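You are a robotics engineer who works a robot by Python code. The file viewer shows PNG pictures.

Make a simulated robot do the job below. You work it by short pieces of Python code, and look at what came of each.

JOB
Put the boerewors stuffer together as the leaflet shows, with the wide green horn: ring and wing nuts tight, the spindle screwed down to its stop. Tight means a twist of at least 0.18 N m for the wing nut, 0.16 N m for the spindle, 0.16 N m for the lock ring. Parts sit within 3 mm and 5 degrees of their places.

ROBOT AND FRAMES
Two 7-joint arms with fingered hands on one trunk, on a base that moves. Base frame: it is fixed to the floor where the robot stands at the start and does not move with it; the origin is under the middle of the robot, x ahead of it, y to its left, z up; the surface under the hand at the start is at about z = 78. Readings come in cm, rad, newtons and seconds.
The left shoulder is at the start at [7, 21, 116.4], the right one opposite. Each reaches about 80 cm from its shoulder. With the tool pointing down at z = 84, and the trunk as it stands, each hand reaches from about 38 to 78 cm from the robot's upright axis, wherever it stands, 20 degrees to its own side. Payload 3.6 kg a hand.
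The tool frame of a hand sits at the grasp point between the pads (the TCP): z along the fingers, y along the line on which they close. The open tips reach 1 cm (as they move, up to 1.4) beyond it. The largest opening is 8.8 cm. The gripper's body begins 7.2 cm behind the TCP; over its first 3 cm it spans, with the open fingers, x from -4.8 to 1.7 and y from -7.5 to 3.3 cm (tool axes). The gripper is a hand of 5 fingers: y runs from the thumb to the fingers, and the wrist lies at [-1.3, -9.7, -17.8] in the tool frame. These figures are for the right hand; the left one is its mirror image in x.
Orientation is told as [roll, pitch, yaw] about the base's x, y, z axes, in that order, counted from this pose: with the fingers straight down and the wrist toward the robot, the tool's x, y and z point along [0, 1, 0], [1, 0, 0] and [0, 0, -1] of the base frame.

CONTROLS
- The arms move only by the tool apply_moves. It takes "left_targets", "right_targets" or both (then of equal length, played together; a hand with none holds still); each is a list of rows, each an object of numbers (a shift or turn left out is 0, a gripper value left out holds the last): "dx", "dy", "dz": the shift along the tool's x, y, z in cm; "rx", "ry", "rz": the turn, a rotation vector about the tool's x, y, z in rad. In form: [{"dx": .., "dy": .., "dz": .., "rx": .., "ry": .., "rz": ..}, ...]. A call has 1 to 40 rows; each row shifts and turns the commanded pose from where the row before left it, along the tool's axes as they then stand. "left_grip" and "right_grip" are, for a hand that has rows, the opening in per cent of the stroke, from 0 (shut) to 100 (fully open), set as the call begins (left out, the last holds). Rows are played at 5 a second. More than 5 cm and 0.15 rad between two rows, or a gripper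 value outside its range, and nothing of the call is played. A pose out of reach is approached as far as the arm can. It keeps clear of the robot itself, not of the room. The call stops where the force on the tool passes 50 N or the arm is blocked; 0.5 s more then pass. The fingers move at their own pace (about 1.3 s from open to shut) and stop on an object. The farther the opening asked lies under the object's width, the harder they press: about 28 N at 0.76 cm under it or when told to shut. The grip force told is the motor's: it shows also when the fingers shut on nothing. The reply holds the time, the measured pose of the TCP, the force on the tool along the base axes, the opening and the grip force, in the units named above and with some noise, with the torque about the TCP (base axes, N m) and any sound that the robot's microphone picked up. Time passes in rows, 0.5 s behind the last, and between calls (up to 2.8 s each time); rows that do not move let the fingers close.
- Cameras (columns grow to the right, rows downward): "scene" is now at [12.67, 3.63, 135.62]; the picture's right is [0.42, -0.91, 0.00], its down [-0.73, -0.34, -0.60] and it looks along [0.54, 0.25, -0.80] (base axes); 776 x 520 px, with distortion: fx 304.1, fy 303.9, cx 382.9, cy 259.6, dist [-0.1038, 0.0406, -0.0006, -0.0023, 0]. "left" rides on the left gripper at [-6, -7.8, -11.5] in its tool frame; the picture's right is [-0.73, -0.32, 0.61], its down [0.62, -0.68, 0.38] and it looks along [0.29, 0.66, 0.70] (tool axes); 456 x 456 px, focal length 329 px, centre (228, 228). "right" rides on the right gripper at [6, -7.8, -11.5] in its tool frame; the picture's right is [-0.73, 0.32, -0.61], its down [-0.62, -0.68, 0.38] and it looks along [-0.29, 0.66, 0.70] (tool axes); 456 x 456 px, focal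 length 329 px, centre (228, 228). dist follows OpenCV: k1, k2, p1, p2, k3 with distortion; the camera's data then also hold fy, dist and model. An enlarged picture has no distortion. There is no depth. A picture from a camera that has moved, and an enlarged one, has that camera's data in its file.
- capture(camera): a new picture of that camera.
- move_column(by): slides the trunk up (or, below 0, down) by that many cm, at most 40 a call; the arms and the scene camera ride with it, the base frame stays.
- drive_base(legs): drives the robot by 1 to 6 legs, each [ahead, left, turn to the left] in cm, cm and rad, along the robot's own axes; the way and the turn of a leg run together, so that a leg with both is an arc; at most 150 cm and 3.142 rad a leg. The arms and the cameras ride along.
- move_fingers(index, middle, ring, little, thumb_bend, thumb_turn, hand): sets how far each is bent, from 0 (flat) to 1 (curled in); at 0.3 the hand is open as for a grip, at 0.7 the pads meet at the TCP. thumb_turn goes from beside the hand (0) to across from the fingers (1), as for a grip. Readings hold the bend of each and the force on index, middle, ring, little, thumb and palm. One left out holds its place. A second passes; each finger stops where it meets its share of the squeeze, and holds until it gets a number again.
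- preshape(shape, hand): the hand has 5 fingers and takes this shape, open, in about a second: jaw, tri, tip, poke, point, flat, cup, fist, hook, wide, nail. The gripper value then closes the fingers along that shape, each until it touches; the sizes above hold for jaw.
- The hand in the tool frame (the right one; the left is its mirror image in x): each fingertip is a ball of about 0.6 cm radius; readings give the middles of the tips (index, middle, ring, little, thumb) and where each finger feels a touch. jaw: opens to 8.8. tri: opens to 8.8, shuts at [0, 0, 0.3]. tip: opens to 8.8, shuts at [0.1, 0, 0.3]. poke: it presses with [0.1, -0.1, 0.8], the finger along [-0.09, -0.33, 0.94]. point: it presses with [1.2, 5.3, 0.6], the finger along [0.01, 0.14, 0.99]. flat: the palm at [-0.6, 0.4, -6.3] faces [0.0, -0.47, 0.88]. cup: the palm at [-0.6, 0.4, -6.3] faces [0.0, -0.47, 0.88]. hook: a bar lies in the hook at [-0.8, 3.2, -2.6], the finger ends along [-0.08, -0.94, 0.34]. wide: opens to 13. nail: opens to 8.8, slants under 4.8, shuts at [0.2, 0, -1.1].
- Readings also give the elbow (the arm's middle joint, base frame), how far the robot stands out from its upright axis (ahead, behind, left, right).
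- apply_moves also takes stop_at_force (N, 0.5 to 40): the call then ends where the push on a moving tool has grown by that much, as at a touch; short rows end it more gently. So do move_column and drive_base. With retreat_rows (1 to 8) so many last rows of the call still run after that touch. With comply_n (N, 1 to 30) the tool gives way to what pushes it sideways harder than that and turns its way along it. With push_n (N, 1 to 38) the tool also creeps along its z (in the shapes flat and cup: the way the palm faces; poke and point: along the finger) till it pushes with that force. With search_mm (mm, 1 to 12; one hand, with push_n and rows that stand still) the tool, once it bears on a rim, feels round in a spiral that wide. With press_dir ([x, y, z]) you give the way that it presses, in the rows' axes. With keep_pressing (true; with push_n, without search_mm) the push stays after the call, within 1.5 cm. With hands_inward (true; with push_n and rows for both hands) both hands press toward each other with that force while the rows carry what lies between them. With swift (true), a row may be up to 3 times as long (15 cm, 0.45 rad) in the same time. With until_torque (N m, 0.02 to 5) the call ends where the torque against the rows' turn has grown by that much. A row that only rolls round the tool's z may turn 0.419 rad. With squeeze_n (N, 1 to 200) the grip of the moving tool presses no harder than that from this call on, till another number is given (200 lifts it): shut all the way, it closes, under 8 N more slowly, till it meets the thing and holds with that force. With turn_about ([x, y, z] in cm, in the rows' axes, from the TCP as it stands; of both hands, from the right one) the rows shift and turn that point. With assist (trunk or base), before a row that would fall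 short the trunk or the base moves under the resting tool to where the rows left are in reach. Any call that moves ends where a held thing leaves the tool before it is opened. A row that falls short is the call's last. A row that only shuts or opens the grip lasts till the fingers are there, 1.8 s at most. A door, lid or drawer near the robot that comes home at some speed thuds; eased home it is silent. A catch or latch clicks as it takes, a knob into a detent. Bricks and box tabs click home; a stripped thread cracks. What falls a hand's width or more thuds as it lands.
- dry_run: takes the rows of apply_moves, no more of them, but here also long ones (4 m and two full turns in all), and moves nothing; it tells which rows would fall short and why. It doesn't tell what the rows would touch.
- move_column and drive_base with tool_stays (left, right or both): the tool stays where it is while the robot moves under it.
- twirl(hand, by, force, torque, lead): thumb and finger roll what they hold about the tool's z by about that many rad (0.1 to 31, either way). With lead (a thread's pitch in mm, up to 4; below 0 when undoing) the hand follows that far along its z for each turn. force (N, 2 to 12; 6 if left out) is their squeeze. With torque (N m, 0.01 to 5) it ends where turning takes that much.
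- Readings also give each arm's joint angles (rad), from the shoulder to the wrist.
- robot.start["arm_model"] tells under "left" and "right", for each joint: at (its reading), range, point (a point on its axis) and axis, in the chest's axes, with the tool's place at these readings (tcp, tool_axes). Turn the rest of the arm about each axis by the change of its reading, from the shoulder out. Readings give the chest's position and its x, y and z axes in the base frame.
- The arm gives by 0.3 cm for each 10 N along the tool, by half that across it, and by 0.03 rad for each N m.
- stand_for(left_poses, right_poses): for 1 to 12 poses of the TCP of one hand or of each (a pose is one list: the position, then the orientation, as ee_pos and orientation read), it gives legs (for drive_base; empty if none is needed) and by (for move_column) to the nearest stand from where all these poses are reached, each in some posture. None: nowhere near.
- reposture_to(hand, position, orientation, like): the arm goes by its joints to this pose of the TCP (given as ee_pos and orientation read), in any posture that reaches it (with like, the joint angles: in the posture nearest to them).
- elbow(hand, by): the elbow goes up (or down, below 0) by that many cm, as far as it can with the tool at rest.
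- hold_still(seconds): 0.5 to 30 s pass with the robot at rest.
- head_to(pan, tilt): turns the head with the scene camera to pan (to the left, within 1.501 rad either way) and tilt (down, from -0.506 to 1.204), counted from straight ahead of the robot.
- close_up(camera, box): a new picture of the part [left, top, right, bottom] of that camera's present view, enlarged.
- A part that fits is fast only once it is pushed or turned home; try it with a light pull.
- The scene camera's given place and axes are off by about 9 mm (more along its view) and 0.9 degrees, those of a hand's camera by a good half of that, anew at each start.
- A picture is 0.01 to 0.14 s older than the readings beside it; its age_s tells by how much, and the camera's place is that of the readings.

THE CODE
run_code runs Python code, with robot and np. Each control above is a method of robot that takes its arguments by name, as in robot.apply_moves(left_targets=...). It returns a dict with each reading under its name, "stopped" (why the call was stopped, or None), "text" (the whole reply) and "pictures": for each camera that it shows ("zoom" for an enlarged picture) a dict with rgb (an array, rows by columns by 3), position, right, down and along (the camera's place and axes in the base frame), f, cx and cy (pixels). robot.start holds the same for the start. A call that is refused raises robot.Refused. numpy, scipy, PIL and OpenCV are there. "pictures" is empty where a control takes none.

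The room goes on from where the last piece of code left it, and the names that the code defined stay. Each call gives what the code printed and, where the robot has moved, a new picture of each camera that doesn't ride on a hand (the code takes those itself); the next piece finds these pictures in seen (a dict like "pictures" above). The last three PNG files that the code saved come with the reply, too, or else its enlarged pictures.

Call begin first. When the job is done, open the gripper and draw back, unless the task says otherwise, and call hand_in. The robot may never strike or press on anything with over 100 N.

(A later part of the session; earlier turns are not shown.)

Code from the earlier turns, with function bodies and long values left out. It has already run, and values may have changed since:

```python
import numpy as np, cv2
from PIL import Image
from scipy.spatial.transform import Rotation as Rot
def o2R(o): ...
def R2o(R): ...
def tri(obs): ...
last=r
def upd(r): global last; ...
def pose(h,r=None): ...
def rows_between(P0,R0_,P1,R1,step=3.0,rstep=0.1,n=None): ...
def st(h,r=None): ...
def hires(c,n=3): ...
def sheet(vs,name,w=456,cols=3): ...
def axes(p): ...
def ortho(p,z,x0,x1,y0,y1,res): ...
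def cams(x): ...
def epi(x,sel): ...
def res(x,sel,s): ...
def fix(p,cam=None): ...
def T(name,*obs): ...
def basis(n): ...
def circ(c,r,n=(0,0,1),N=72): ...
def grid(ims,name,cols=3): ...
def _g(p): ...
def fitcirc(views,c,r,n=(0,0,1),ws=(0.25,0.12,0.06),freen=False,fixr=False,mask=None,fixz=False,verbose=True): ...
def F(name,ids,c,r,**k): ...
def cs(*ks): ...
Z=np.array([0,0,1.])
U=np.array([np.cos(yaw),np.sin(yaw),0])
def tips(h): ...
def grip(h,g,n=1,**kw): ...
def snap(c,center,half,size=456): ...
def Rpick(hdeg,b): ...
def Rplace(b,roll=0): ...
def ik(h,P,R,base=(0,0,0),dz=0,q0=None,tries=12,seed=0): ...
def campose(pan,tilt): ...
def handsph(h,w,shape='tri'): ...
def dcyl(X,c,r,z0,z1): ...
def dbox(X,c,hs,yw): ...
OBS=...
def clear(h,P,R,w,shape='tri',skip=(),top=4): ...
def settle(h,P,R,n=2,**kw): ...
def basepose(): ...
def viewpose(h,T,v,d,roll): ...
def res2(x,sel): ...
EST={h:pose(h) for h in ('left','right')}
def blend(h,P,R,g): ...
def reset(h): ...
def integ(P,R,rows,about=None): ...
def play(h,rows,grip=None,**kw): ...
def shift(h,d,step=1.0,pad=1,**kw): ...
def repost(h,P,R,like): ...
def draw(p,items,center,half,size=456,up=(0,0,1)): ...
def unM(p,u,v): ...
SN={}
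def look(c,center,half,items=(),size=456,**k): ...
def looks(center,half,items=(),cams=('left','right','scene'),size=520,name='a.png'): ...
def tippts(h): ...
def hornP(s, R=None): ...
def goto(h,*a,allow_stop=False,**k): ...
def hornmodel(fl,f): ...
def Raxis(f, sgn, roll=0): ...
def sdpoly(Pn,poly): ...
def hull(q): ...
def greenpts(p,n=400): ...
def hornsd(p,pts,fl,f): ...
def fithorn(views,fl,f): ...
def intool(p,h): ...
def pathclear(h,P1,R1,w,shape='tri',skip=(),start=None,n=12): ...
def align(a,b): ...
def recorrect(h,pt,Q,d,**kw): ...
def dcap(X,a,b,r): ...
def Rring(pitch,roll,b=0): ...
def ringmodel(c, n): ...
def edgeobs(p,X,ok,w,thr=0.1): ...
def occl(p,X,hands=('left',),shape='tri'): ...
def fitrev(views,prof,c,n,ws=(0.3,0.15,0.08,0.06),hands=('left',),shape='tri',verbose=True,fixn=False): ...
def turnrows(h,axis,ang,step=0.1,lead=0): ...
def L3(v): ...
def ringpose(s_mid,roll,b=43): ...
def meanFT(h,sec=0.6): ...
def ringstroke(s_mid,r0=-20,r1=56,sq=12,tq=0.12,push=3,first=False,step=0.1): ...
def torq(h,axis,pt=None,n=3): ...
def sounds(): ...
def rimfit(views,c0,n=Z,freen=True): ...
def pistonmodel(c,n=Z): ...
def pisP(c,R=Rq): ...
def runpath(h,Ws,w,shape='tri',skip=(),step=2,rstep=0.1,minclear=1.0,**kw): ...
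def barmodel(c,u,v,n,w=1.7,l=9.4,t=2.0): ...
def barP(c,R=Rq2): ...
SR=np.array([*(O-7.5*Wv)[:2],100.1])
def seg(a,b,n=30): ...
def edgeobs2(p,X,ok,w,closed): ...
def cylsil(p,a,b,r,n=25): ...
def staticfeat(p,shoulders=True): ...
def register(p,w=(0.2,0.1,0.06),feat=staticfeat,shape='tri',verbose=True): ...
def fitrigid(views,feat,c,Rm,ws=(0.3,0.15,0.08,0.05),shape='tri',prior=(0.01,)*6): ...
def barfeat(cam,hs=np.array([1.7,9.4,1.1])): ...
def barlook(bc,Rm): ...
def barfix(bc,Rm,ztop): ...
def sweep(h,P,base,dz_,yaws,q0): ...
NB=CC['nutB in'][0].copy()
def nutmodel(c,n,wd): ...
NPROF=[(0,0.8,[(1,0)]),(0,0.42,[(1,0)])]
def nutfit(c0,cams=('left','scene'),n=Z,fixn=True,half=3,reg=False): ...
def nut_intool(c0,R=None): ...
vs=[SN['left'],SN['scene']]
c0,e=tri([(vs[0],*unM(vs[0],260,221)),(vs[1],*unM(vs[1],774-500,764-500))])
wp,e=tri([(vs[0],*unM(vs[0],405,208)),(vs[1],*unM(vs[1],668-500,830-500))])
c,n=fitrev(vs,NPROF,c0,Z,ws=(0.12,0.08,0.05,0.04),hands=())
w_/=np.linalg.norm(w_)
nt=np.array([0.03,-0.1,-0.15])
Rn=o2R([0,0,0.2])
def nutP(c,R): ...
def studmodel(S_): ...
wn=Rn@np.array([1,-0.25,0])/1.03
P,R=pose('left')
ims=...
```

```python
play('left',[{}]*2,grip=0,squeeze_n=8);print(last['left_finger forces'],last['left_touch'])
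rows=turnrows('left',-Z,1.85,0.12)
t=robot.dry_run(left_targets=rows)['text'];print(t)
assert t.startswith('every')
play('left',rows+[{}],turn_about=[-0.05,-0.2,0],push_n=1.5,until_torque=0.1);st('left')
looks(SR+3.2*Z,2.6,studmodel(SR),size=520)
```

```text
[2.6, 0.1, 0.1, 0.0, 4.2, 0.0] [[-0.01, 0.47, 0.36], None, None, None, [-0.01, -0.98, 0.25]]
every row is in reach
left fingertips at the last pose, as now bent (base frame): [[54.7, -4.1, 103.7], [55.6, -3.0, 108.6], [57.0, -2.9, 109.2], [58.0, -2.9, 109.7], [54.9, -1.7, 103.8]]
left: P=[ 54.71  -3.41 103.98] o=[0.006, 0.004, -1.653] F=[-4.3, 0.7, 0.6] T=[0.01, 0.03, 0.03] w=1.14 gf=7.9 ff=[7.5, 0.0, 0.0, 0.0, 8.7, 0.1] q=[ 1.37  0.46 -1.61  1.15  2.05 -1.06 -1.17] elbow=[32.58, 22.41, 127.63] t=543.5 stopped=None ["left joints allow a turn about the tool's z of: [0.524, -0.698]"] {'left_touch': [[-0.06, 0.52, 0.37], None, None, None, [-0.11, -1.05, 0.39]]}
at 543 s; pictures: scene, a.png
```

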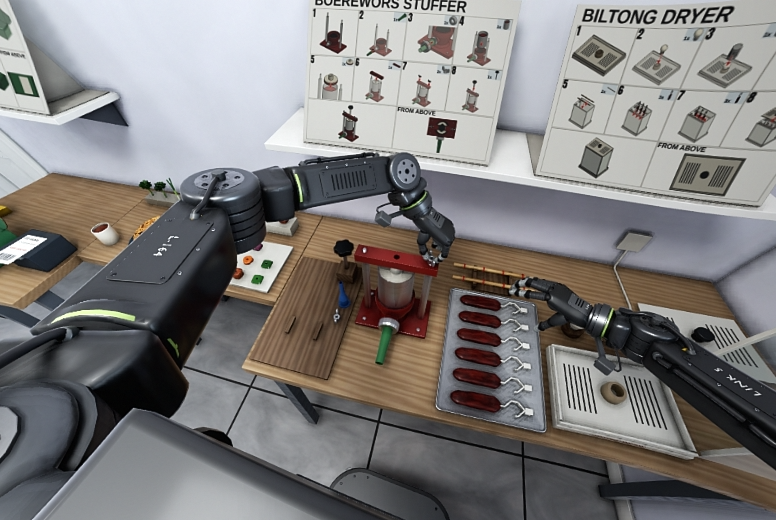

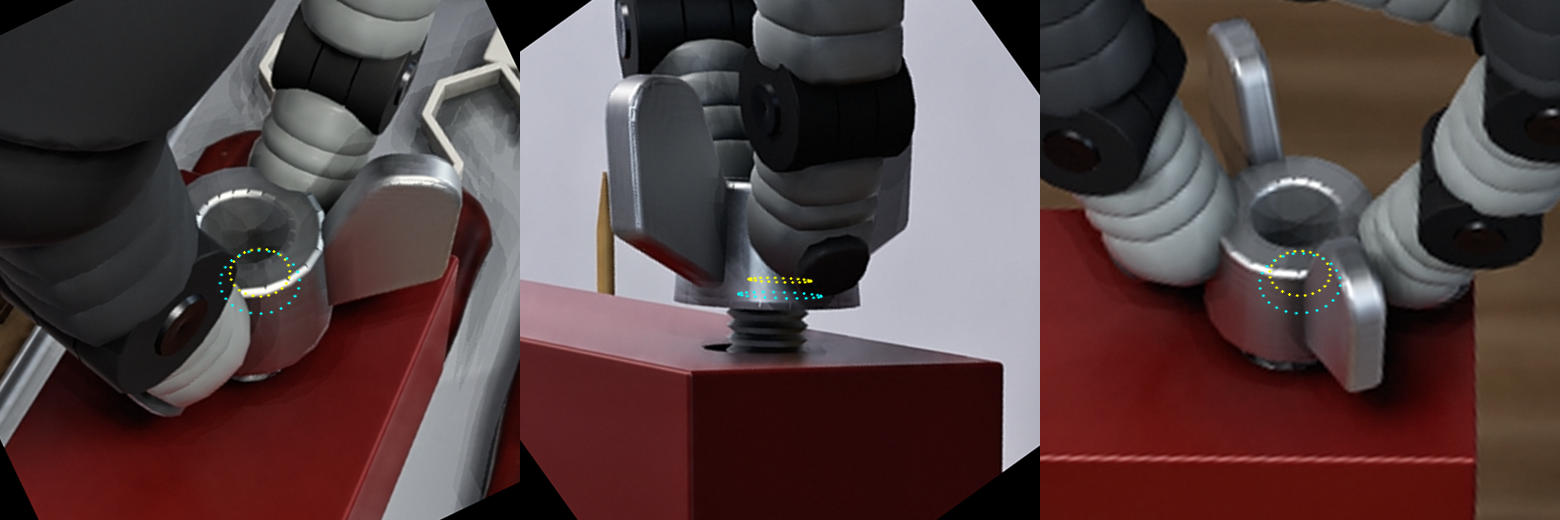

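```python
shift('left',[-0.08,0,0],pad=0)
play('left',turnrows('left',-Z,0.4,0.1)+[{}],turn_about=[-0.05,-0.2,0],push_n=1.5,until_torque=0.1);st('left')
play('left',[{}]*3,grip=64)
shift('left',0.6*Z,pad=0)
SRn=SR+np.array([0.02,0.0,0])
def nutpose(S_,yw,z): R=o2R([0,0,yw]);return np.array([S_[0],S_[1],z])-R@[0,-0.15,0],R
def swing(S_,y1,z,step=0.2,via=None,**kw):
    y0=R2o(EST['left'][1])[2];n=max(1,int(np.ceil(abs(y1-y0)/step)));prev=EST['left'];rows=[];z0=prev[0][2]
    for k in range(1,n+1):
        w=nutpose(S_,y0+(y1-y0)*k/n,z0+(z-z0)*k/n);rows+=rows_between(*prev,*w,n=1);prev=w
    t=robot.dry_run(left_targets=rows)['text']
    if not t.startswith('every'): print(t);raise RuntimeError('reach')
    return play('left',rows+[{}],**kw)
swing(SRn,0.2,104.55,step=0.14);st('left')
looks(SR+3.2*Z,2.6,studmodel(SR),size=520)
```

```text
left: P=[ 54.51  -3.37 103.98] o=[0.005, 0.005, -2.052] F=[-4.2, 2.9, 1.3] T=[0.02, 0.01, 0.04] w=0.97 gf=8.6 ff=[7.7, 0.0, 0.0, 0.0, 8.2, 0.0] q=[ 1.36  0.3  -1.55  0.85  2.09 -1.39 -1.61] elbow=[33.93, 17.59, 126.87] t=545.6 stopped=None ["left joints allow a turn about the tool's z of: [0.0, -1.047]"] {'left_touch': [[-0.09, 0.51, 0.45], None, None, None, [-0.05, -0.97, 0.28]]}
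left: P=[ 54.74  -3.27 104.44] o=[-0.003, 0.001, 0.201] F=[-0.8, 0.0, 0.5] T=[0.0, -0.02, 0.01] w=6.0 gf=0.1 ff=[0.1, 0.0, 0.1, 0.1, 0.0, 0.0] q=[ 1.6   0.41 -1.96  1.68  0.86 -1.2   1.72] elbow=[33.53, 21.32, 133.31] t=552.8 stopped=None ["left joints allow a turn about the tool's z of: [0.873, -1.222]"]
at 553 s; pictures: scene, a.png
```

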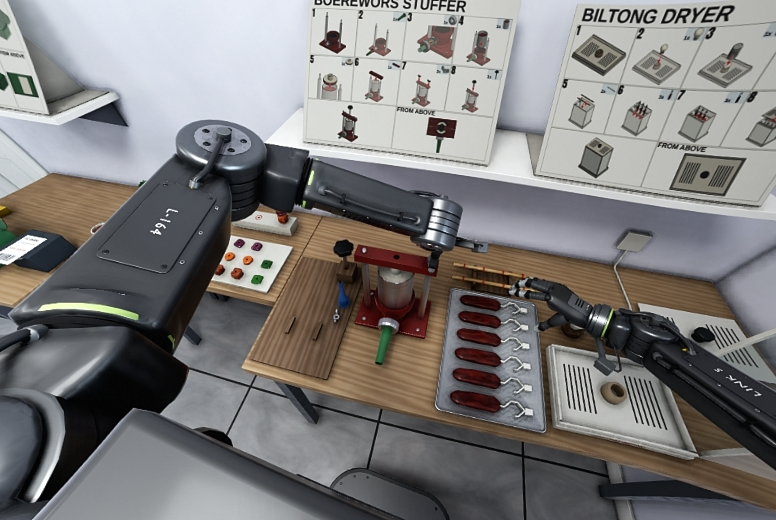

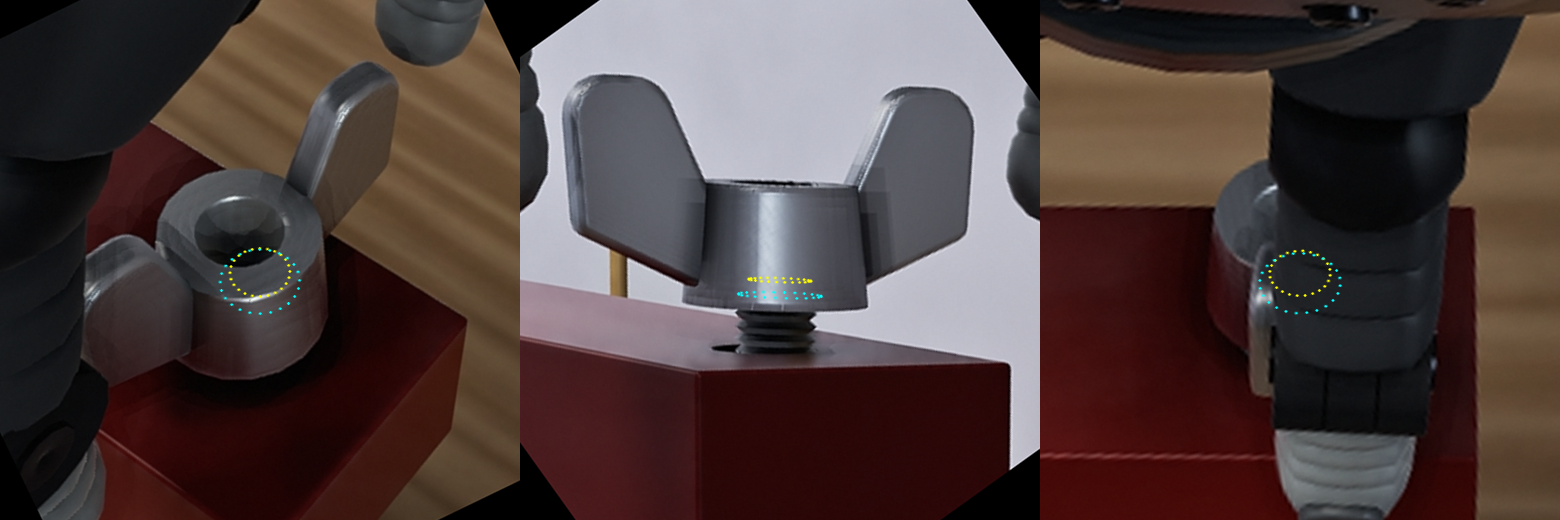

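```python
L_,R_,S_=SN['left'],SN['right'],SN['scene']
c0,e=tri([(L_,*unM(L_,241,229)),(R_,*unM(R_,783-520,183))]);print(c0,e)
w0,e=tri([(L_,*unM(L_,358,72)),(R_,*unM(R_,922-520,88))]);print(w0-c0,np.degrees(np.arctan2(*(w0-c0)[1::-1])),e)
shift('left',3*Z,step=1.5,pad=0)
upd(robot.preshape(shape='point',hand='left'));play('left',[{}]*3);tips('left')
ft_=[]
R=o2R([0,0,-0.3]);tipv=np.array(last['left_fingertips'][0])
goto('left',np.array([c0[0],c0[1]+1.85,106.5])-R@tipv,R,step=1.5)
tips('left')
looks(SR+4.5*Z,4,nutmodel(c0,Z,U)+tippts('left'),size=520)
vs=[SN['left'],SN['scene']]
for v in vs: fitcirc([v],c0,0.8,ws=(0.25,0.12,0.06),fixr=True,fixz=True)
```

```text
[ 54.45  -3.21 104.03] [np.float64(0.13205874473108672), np.float64(0.13205874473109597)]
[1.55 0.   1.  ] 0.11030054932459678 [np.float64(0.07976965361611234), np.float64(0.07976965361609255)]
point 8.05 [0.29, 1.0, 1.0, 1.0, 0.98, 0.87] [[-1.05, 5.21, -0.02], [0.8, -0.52, -4.72], [2.1, -0.84, -5.22], [3.13, -0.86, -5.59], [-1.47, 2.6, -2.31]]
left: P=[ 49.84   1.16 106.55] o=[0.001, 0.005, -0.301] F=[0.0, 0.5, 0.5] T=[-0.01, 0.0, 0.01] w=8.05 gf=0.1 ff=[0.0, 0.0, 0.1, 0.0, 0.0, 0.0] q=[ 1.69  0.73 -2.02  1.98  0.84 -0.9   1.28] elbow=[28.74, 29.75, 135.38] t=557.7 stopped=None ["left joints allow a turn about the tool's z of: [0.524, -1.92]"] 
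   est err [ 0.02 -0.01  0.02]
point 8.05 [0.29, 1.0, 1.0, 1.0, 0.98, 0.87] [[-1.05, 5.21, -0.02], [0.8, -0.52, -4.72], [2.1, -0.84, -5.22], [3.13, -0.86, -5.59], [-1.47, 2.6, -2.31]]
c [ 54.31  -3.07 104.03] dia 1.60 n [0. 0. 1.] res 0.007 90
c [ 54.52  -3.18 104.03] dia 1.60 n [-0. -0.  1.] res 0.007 87
at 558 s; pictures: scene, a.png
```

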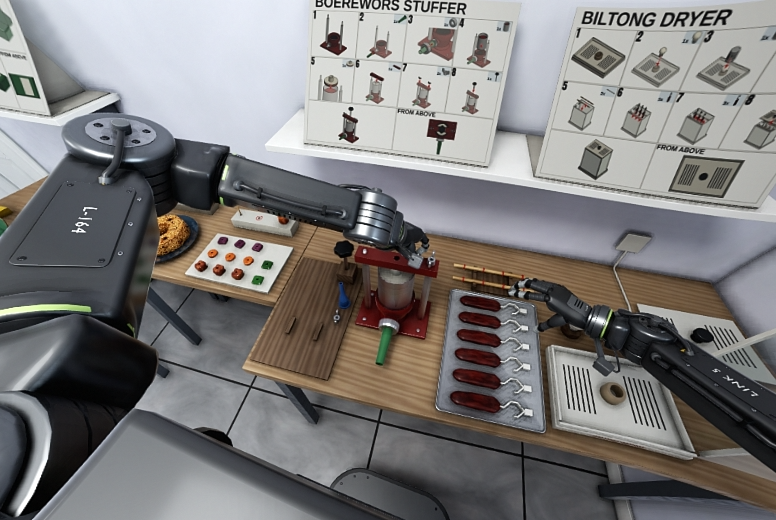

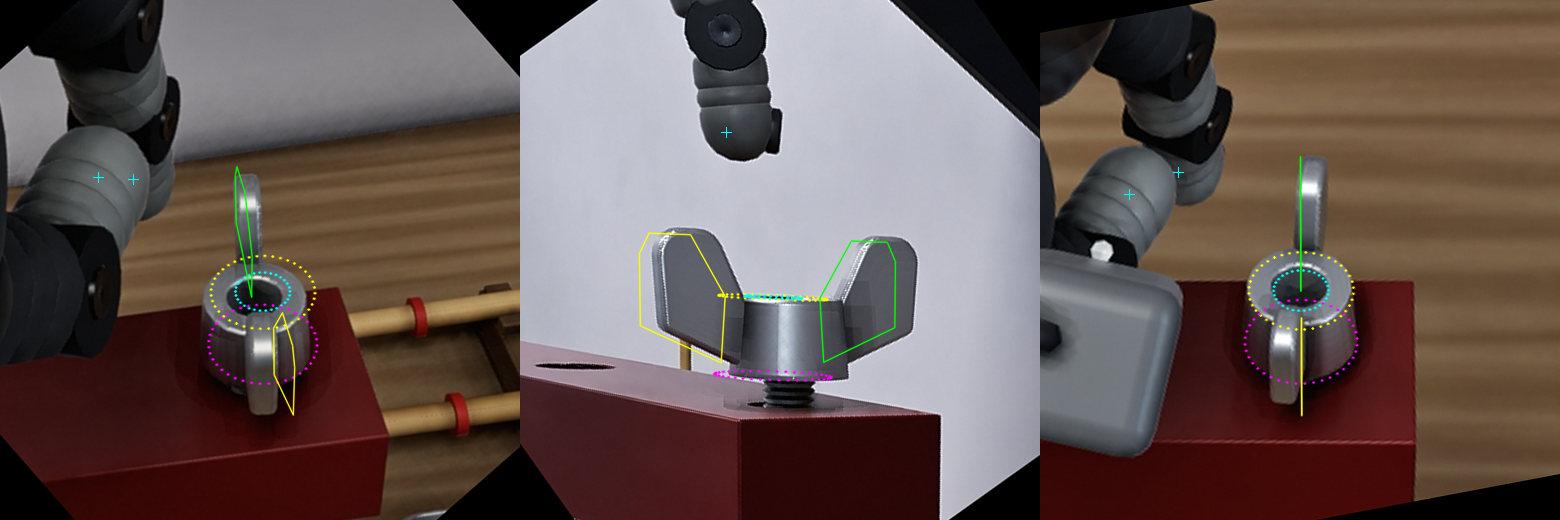

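```python
tipv=np.array([-1.12,5.24,0.0]);Rc=o2R([0,0,-0.3]);RAD=1.85
def fingerP(S_,ang,z,rad=None): 
    rad=rad or RAD
    return np.array([S_[0]+rad*np.cos(ang),S_[1]+rad*np.sin(ang),z])-Rc@tipv
def fangle(S_):
    P,R=EST['left'];t=P+R@tipv-S_;return np.arctan2(t[1],t[0]),np.hypot(t[0],t[1]),(P+R@tipv)[2]
def circle(S_,turn,z,da=np.radians(20),**kw):
    a0=fangle(S_)[0];n=int(np.ceil(turn/da));prev=EST['left'];rows=[]
    for k in range(1,n+1):
        w=(fingerP(S_,a0-turn*k/n,z),Rc);rows+=rows_between(*prev,*w,n=1);prev=w
    return play('left',rows+[{}]*2,**kw)
goto('left',fingerP(SR,np.pi/2,103.85),Rc,step=0.6,stop_at_force=2,quiet=True)
circle(SR,2*np.pi,103.85,stop_at_force=5);st('left');print(fangle(SR))
looks(SR+3.4*Z,3.2,studmodel(SR),size=520)
```

```text
left: P=[ 49.9    1.45 103.98] o=[-0.002, -0.002, -0.302] F=[-1.1, 0.5, -0.3] T=[0.0, 0.05, 0.01] w=8.05 gf=0.1 ff=[1.4, 0.0, 0.0, 0.1, 0.0, 0.0] q=[ 1.62  0.73 -2.02  1.95  0.76 -0.87  1.3 ] elbow=[29.05, 29.82, 133.42] t=564.9 stopped=None ["left joints allow a turn about the tool's z of: [0.524, -2.094]"] {'left_mean force': [-1.38, -0.19, -0.41], 'left_touch': [[-0.91, 5.82, -0.19], None, None, None, None]}
(np.float64(1.548772444921639), np.float64(1.8972671933455718), np.float64(103.89281426825768))
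at 565 s; pictures: scene, a.png
```

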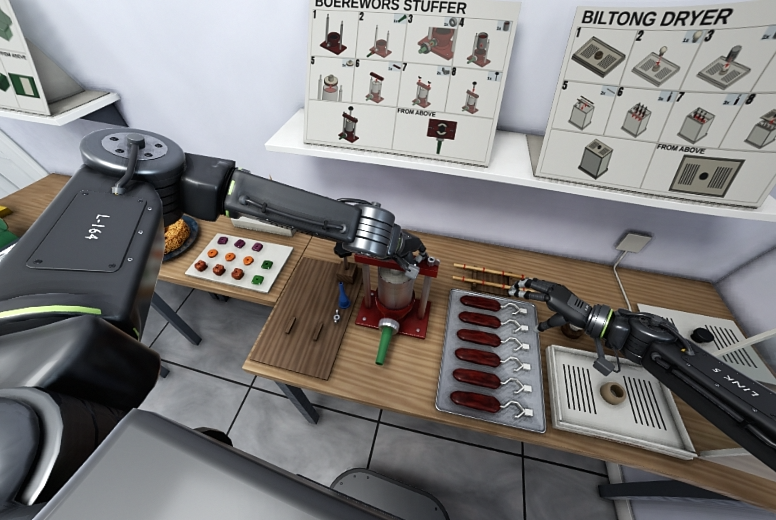

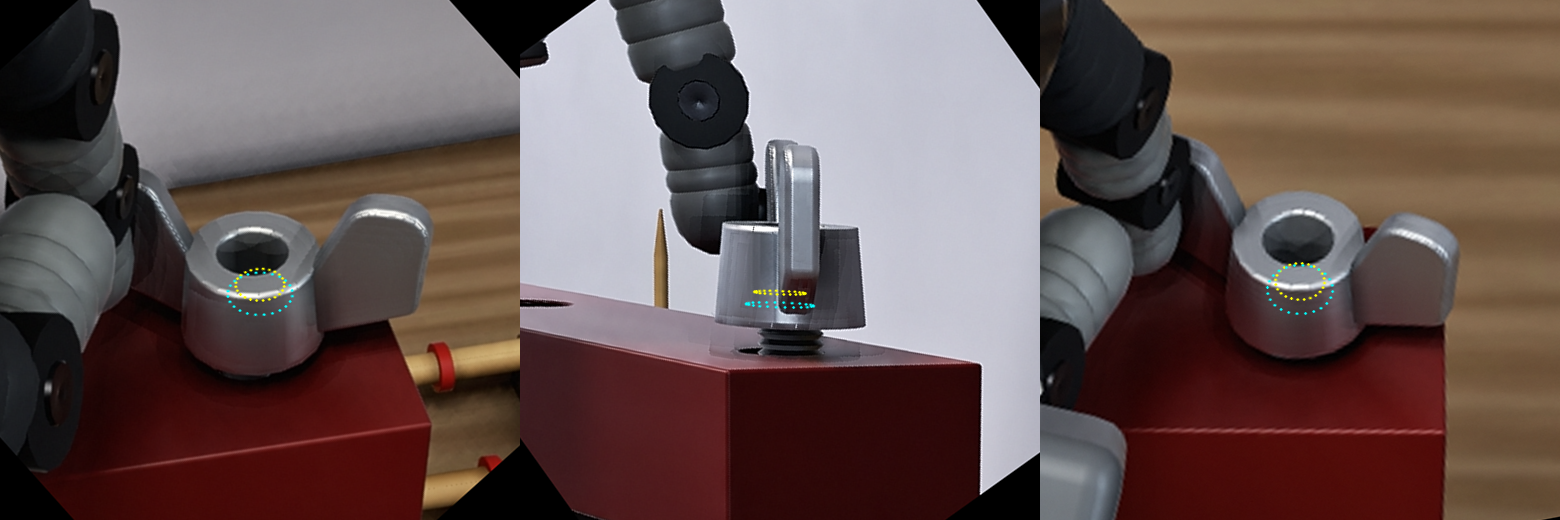

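```python
ims=[]
for i in range(4):
    circle(SR,2*np.pi,103.8-0.06*i,stop_at_force=5)
    print(i,last['stopped'],last['left_force'],last['left_finger forces'][0],np.round(fangle(SR),2),sounds())
    ims.append(look('right',SR+3.2*Z,2.6,[],400))
    if last['stopped']: break
grid(ims,'b.png',4)
looks(SR+3.4*Z,3.2,studmodel(SR),size=520)
```

```text
0 None [-1.2, 0.4, -0.6] 1.8 [  1.55   1.85 103.8 ] []
1 None [-2.0, 1.1, -1.3] 1.6 [  1.55   1.84 103.77] []
2 stopped in row 20 (left hand): the force on the tool changed by as much as was asked; the commanded pose now lies on the row's line, as far along as the tool got [-6.1, -1.8, -1.7] 5.1 [  1.79   1.87 103.52] []
at 583 s; pictures: scene, b.png, a.png
```

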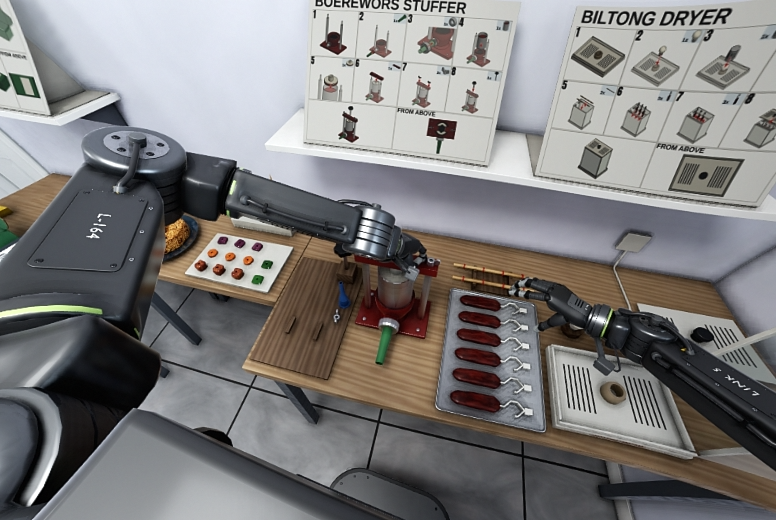

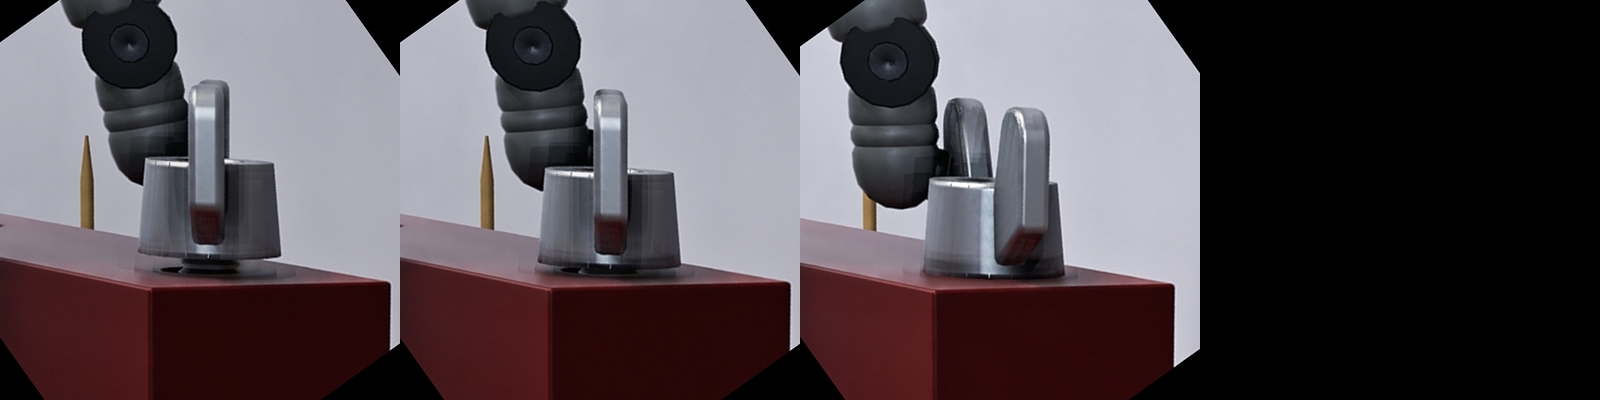

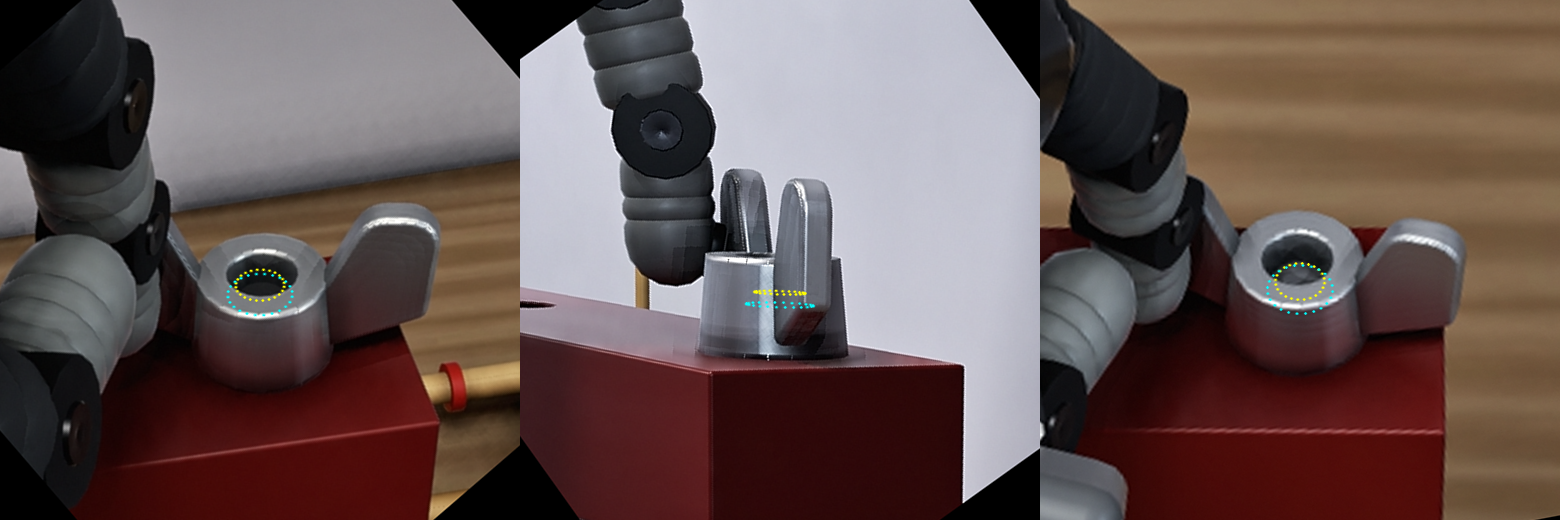

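```python
def nuttorque(S_,n=2):
    a=[];b=[]
    for i in range(n):
        upd(robot.hold_still(seconds=0.6));F_=np.array(last['left_mean force']);P,R=pose('left')
        tc=last.get('left_touch',[None])[0]
        if tc is not None: a.append(np.cross(P+R@np.array(tc)-S_,F_)[2]/100)
        b.append(last['left_wrist_torque'][2]+np.cross(P-S_,F_)[2]/100)
    return (np.mean(a) if a else 0),np.mean(b),F_
print(nuttorque(SR))
for i in range(10):
    a0,r0,z0=fangle(SR)
    tg=fingerP(SR,a0-0.09,103.6,rad=1.9)
    goto('left',tg,Rc,check=False,quiet=True,pad=0);sn=sounds()
    ta,tb,F_=nuttorque(SR)
    print(i,np.round(fangle(SR),2),'T %.3f %.3f'%(ta,tb),F_,last['left_fingertips'][0],last['left_touch'][0],sn)
    if (ta+tb)/2>0.255 or sn or np.linalg.norm(F_)>22: break
looks(SR+3.4*Z,3.2,studmodel(SR),size=520)
```

```text
(np.float64(0.11006028679753493), np.float64(0.10027115910975352), array([-5.55, -0.44, -1.82]))
0 [  1.69   1.89 103.61] T 0.112 0.134 [-5.4   0.13 -1.79] [-1.25, 5.14, 0.03] [-0.9, 5.84, -0.31] []
1 [  1.61   1.9  103.6 ] T 0.130 0.119 [-6.56  0.47 -0.61] [-1.09, 5.11, 0.19] [-0.89, 5.84, 0.35] []
2 [  1.5    1.92 103.6 ] T 0.145 0.164 [-7.73 -0.11 -0.17] [-1.07, 5.17, 0.0] [-1.0, 5.79, -0.36] []
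3 [  1.43   1.88 103.61] T 0.137 0.132 [-8.7   0.97  0.06] [-1.12, 5.21, 0.08] [-1.26, 5.89, 0.46] []
4 [  1.37   1.94 103.58] T 0.147 0.160 [-9.94  1.37  1.34] [-1.05, 5.11, 0.05] [-1.51, 5.51, -0.26] []
5 [  1.33   1.94 103.63] T 0.178 0.194 [-11.41   2.63   1.28] [-1.07, 5.17, 0.04] [-1.62, 5.7, -0.36] []
6 [  1.26   1.88 103.58] T 0.181 0.208 [-11.61   3.96   0.51] [-1.19, 5.18, 0.02] [-1.51, 5.75, -0.26] []
7 [  1.21   1.91 103.64] T 0.208 0.194 [-12.22   4.11   1.28] [-1.11, 4.97, 0.01] [-1.49, 5.37, -0.17] []
8 [  1.13   1.97 103.59] T 0.252 0.278 [-13.57   4.76   2.3 ] [-1.1, 5.14, 0.07] [-1.55, 5.56, -0.25] []
at 602 s; pictures: scene, a.png
```

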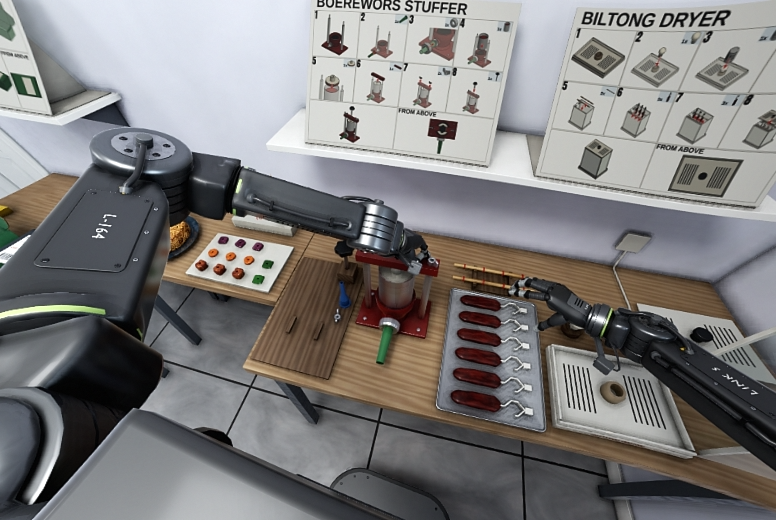

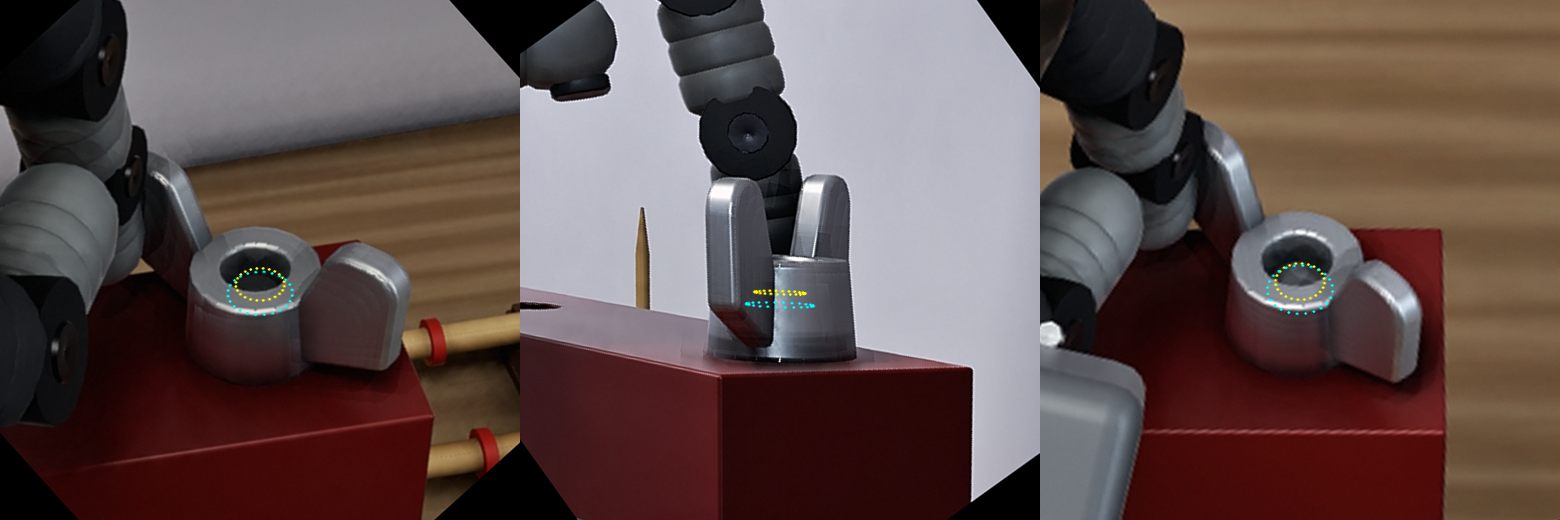

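```python
for i in range(3):
    a0,r0,z0=fangle(SR)
    goto('left',fingerP(SR,a0-0.08,103.6,rad=1.92),Rc,check=False,quiet=True,pad=0);sn=sounds()
    ta,tb,F_=nuttorque(SR,3)
    print(i,np.round(fangle(SR),2),'T %.3f %.3f'%(ta,tb),F_,np.hypot(*F_[:2]),sn)
    if np.hypot(*F_[:2])>16.3 or sn: break
a0,r0,z0=fangle(SR)
goto('left',fingerP(SR,a0+0.6,103.7,rad=2.0),Rc,check=False,step=0.4,pad=0)
shift('left',4*Z,step=1.5,pad=0)
looks(SR+3.4*Z,3.2,studmodel(SR),size=520)
```

```text
0 [  1.06   1.96 103.6 ] T 0.245 0.238 [-12.02   4.98  -0.73] 13.010795517569246 []
1 [  0.99   1.98 103.62] T 0.279 0.260 [-12.6    7.77   1.34] 14.80313818080477 []
2 [  0.91   1.98 103.66] T 0.274 0.298 [-11.44   9.24   1.77] 14.705481971020195 []
left: P=[ 50.3    1.42 103.49] o=[0.002, 0.009, -0.29] F=[-5.4, 6.7, -5.0] T=[0.15, 0.23, 0.21] w=0.0 gf=0.1 ff=[8.3, 0.0, 0.0, 0.0, 0.0, 0.0] q=[ 1.61  0.71 -2.02  1.92  0.78 -0.87  1.29] elbow=[29.1, 29.57, 133.33] t=611.1 stopped=None ["left joints allow a turn about the tool's z of: [0.524, -2.094]"] {'left_touch': [[-1.56, 6.54, -0.35], None, None, None, None]}
   est err [ 0.08 -0.   -0.06]
at 612 s; pictures: scene, a.png
```

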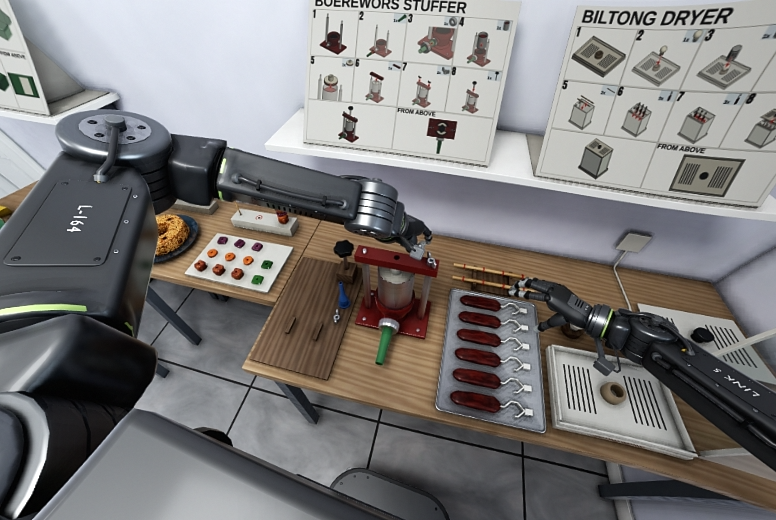

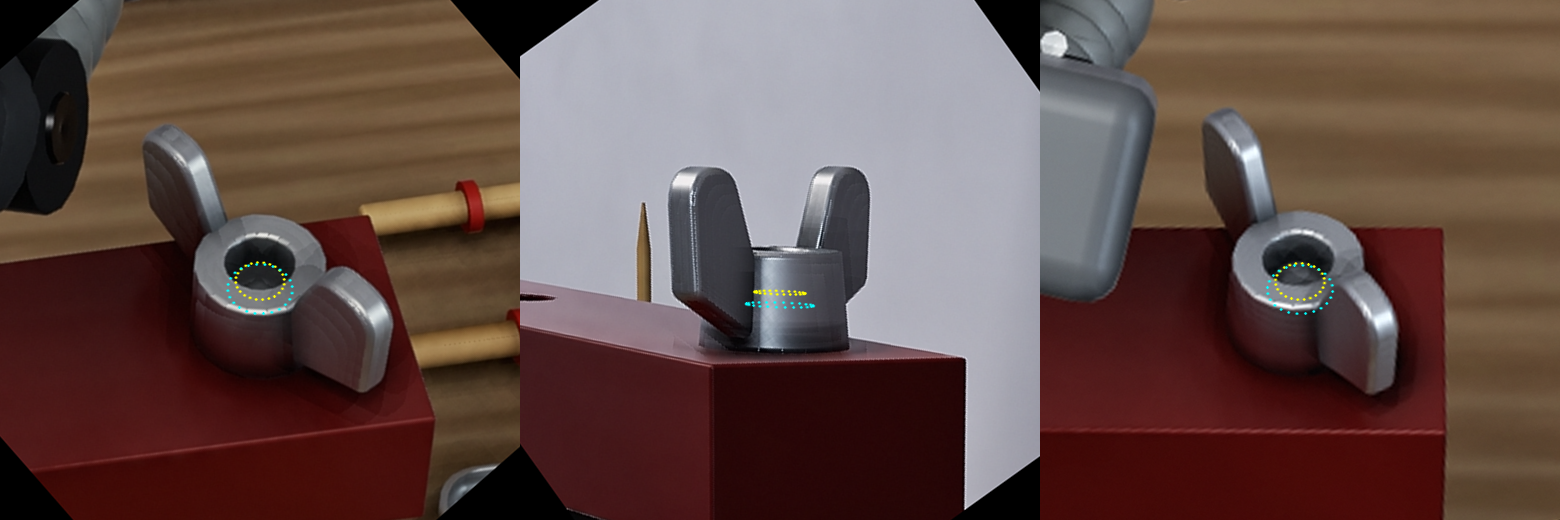

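```python
OBS['nutR']=lambda X:dcyl(X,SR,2.2,102.3,104.5)
goto('left',[43,8,108],o2R([0,0,-0.5]),step=2.5,pad=0,quiet=True)
upd(robot.preshape(shape='tip',hand='left'));play('left',[{}]*2,grip=36)
wB=0.25
def RnutB(tilt,w=None):
    R=o2R([0,0,(wB if w is None else w)-np.pi/2]);return R@Rot.from_rotvec([0,np.radians(tilt),0]).as_matrix()
for tl in (-20,-15,-10,0,15):
    R=RnutB(tl);P=np.array([NB[0],NB[1],79.5])-R@[0,-0.15,0.3];print(tl,R[:,2],clear('left',P,R,3.2,'tip',top=5))
```

```text
-20 [-0.33 -0.08 -0.94] [('blue', -1.51, 11), ('nutB', -0.07, 14), ('board', -0.0, 5), ('table', 0.8, 5), ('plate', 2.36, 1)]
-15 [-0.25 -0.06 -0.97] [('blue', -1.37, 11), ('board', -0.0, 5), ('nutB', 0.06, 14), ('table', 0.8, 5), ('plate', 2.36, 1)]
-10 [-0.17 -0.04 -0.98] [('blue', -1.08, 24), ('board', -0.0, 5), ('nutB', 0.17, 14), ('table', 0.8, 5), ('plate', 2.36, 1)]
0 [ 0.  0. -1.] [('blue', -0.25, 11), ('board', -0.0, 5), ('nutB', 0.35, 14), ('table', 0.8, 5), ('plate', 2.34, 1)]
15 [ 0.25  0.06 -0.97] [('board', -0.0, 5), ('nutB', 0.47, 14), ('table', 0.8, 5), ('blue', 1.03, 11), ('plate', 2.27, 1)]
at 617 s; pictures: scene
```

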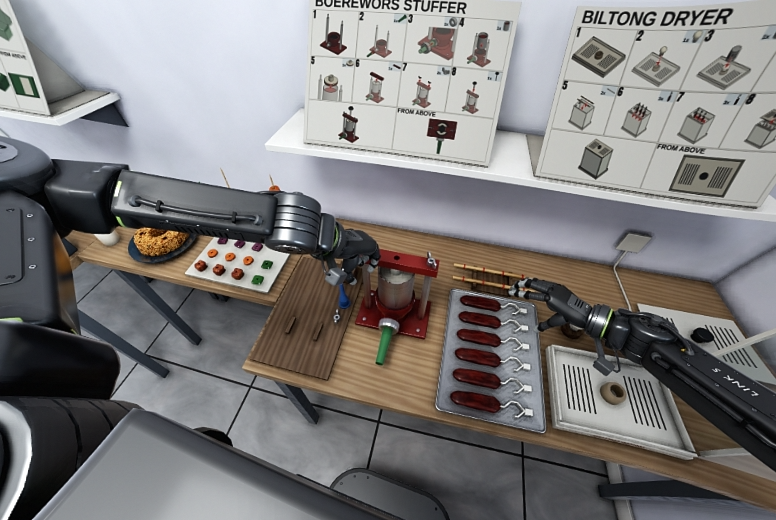

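```python
Rb=RnutB(17);Pb=np.array([NB[0],NB[1],79.5])-Rb@[0,-0.15,0.3]
runpath('left',[(Pb-Rb[:,2]*14+[-2,0,0],Rb),(Pb-Rb[:,2]*2.6,Rb)],3.2,'tip',step=2.5,minclear=0.5)
wdB=np.array([np.cos(wB),np.sin(wB),0])
looks(NB+[0,0,0.8],3.5,nutmodel(NB,Z,wdB)+tippts('left'),cams=('left','scene'),size=700)
print(nut_intool(NB))
```

```text
('bar', 5.59, 11) ('nutB', 1.03, 5) 14 every row is in reach
left: P=[45.65 18.47 82.28] o=[0.296, 0.002, -1.321] F=[-0.5, 0.0, 0.3] T=[-0.01, 0.01, -0.02] w=3.22 gf=0.1 ff=[0.0, 0.1, 0.0, 0.0, 0.1, 0.0] q=[ 0.83  0.95 -1.62  1.32  2.24 -0.35 -1.79] elbow=[19.17, 34.71, 119.77] t=620.9 stopped=None ["left joints allow a turn about the tool's z of: [3.316, -2.443]"] 
(array([0.52, 0.19, 2.61]), array([46.91, 18.6 , 79.93]))
at 621 s; pictures: scene, a.png
```

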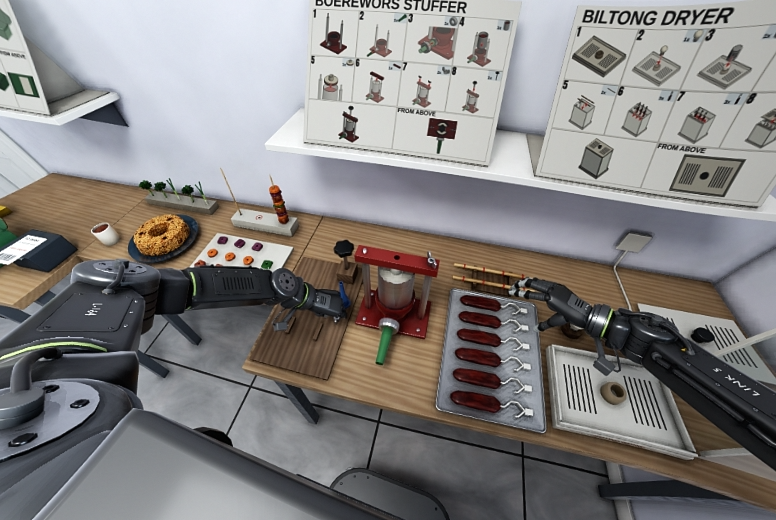

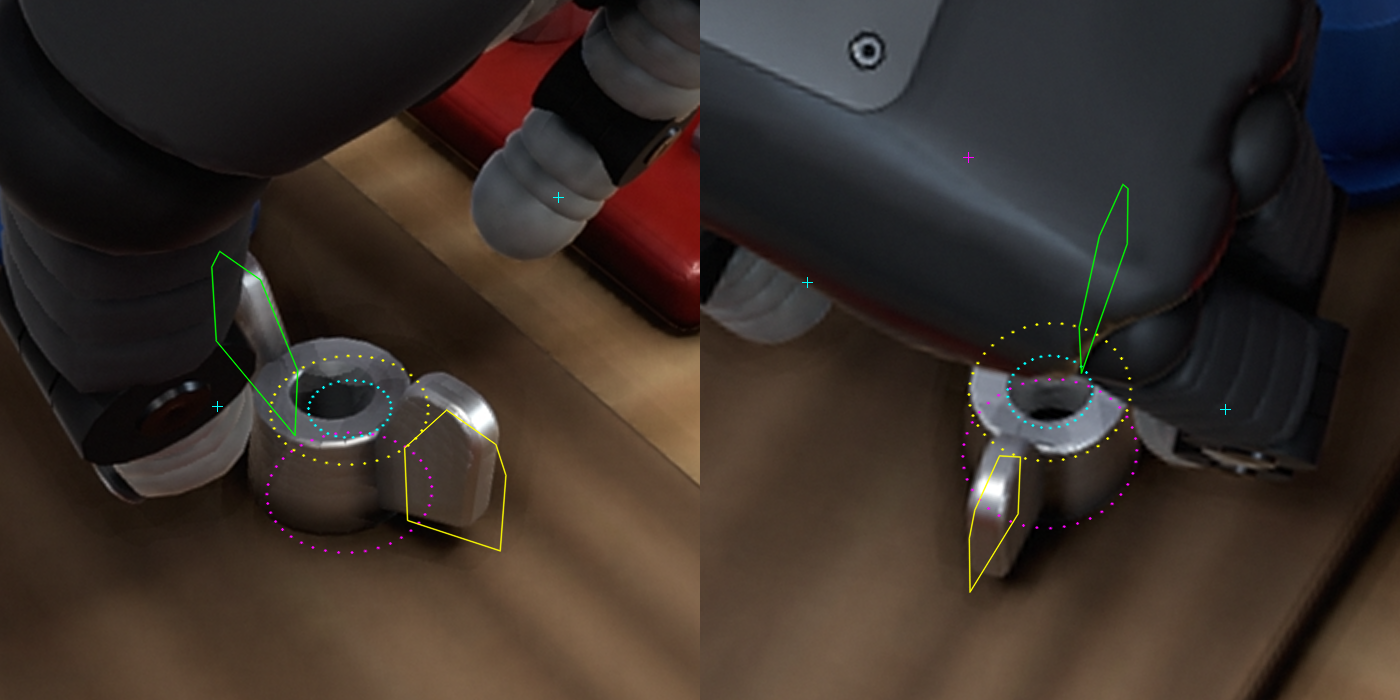

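```python
Pb2=Pb+[0.12,0,0]
goto('left',Pb2-Rb[:,2]*0.7,Rb,step=0.7,pad=0,quiet=True,stop_at_force=2)
goto('left',Pb2-[0,0,0.3],Rb,step=0.12,stop_at_force=1.5,allow_stop=True,pad=2)
def nut_intool2(c0,lift=0.0):
    P,R=pose('left');ztop=(P+R@[0,0,0.37])[2]-0.6-lift+1.18
    a=snap('left',c0,3)
    c1,_,_=fitcirc([a],[c0[0],c0[1],ztop],0.8,ws=(0.3,0.12,0.06),fixr=True,fixz=True,verbose=False)
    return R.T@(c1-0.55*Z-P),c1,a
t,c1,a=nut_intool2(NB+[0.15,0,0]);print(t,c1)
Image.fromarray(draw(a,nutmodel(c1,Z,wdB),c1,3,600)).save('a.png')
```

```text
left: P=[46.49 18.42 79.85] o=[0.296, 0.002, -1.321] F=[-0.5, -0.1, 0.2] T=[-0.02, 0.01, 0.0] w=3.23 gf=0.1 ff=[0.1, 0.0, 0.0, 0.0, 0.1, 0.0] q=[ 0.76  0.87 -1.53  1.17  2.28 -0.4  -1.89] elbow=[19.74, 32.39, 117.5] t=624.6 stopped=stopped in row 9 (left hand): the force on the tool changed by as much as was asked; the commanded pose now lies on the row's line, as far along as the tool got ["left joints allow a turn about the tool's z of: [2.967, -2.618]", "stopped in row 9 (left hand): the force on the tool changed by as much as was asked; the commanded pose now lies on the row's line, as far along as the tool got"] 
   est err [-0.16  0.02  0.36]
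[-0.01 -0.23  0.34] [46.52 18.67 80.08]
at 625 s; pictures: scene, a.png
```

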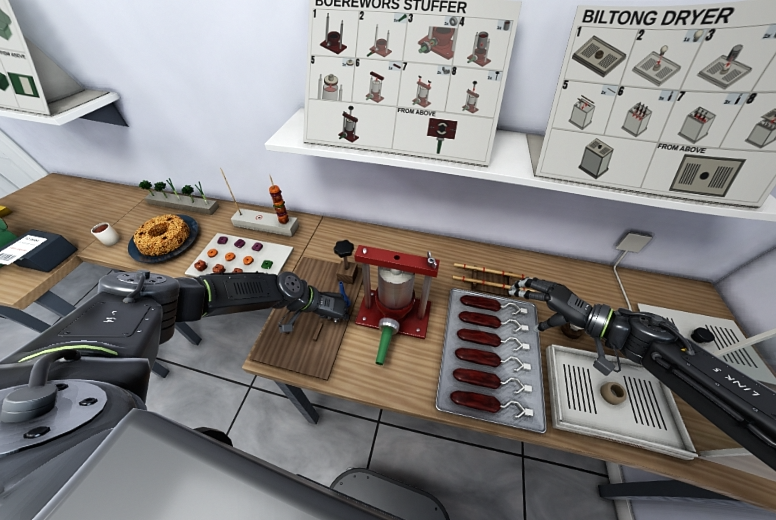

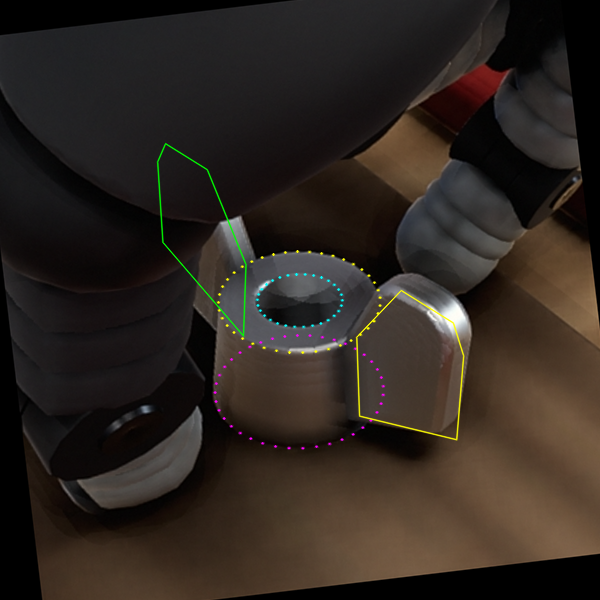

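```python
shift('left',0.05*Z+Rb@[0.05,0,0])
def pinchread(n=4):
    tt=[]
    for i in range(n):
        upd(robot.hold_still(seconds=0.5));tt.append([last['left_touch'][0],last['left_touch'][4],last['left_fingertips'][0],last['left_fingertips'][4]])
    m=np.mean(tt,0);print('touch',m[:2].round(2).tolist(),'tips',m[2:].round(2).tolist(),last['left_finger forces']);return m
play('left',[{}]*5,grip=0,squeeze_n=6);m=pinchread()
looks(NB+[0,0,0.2],3,nutmodel(NB,Z,wdB),cams=('left','scene'),size=500)
```

```text
touch [[0.01, 0.88, 0.39], [-0.1, -0.72, 0.24]] tips [[0.02, 1.3, 0.32], [-0.05, -1.06, 0.16]] [5.0, 0.0, 0.1, 0.0, 5.0, 0.1]
at 630 s; pictures: scene, a.png
```

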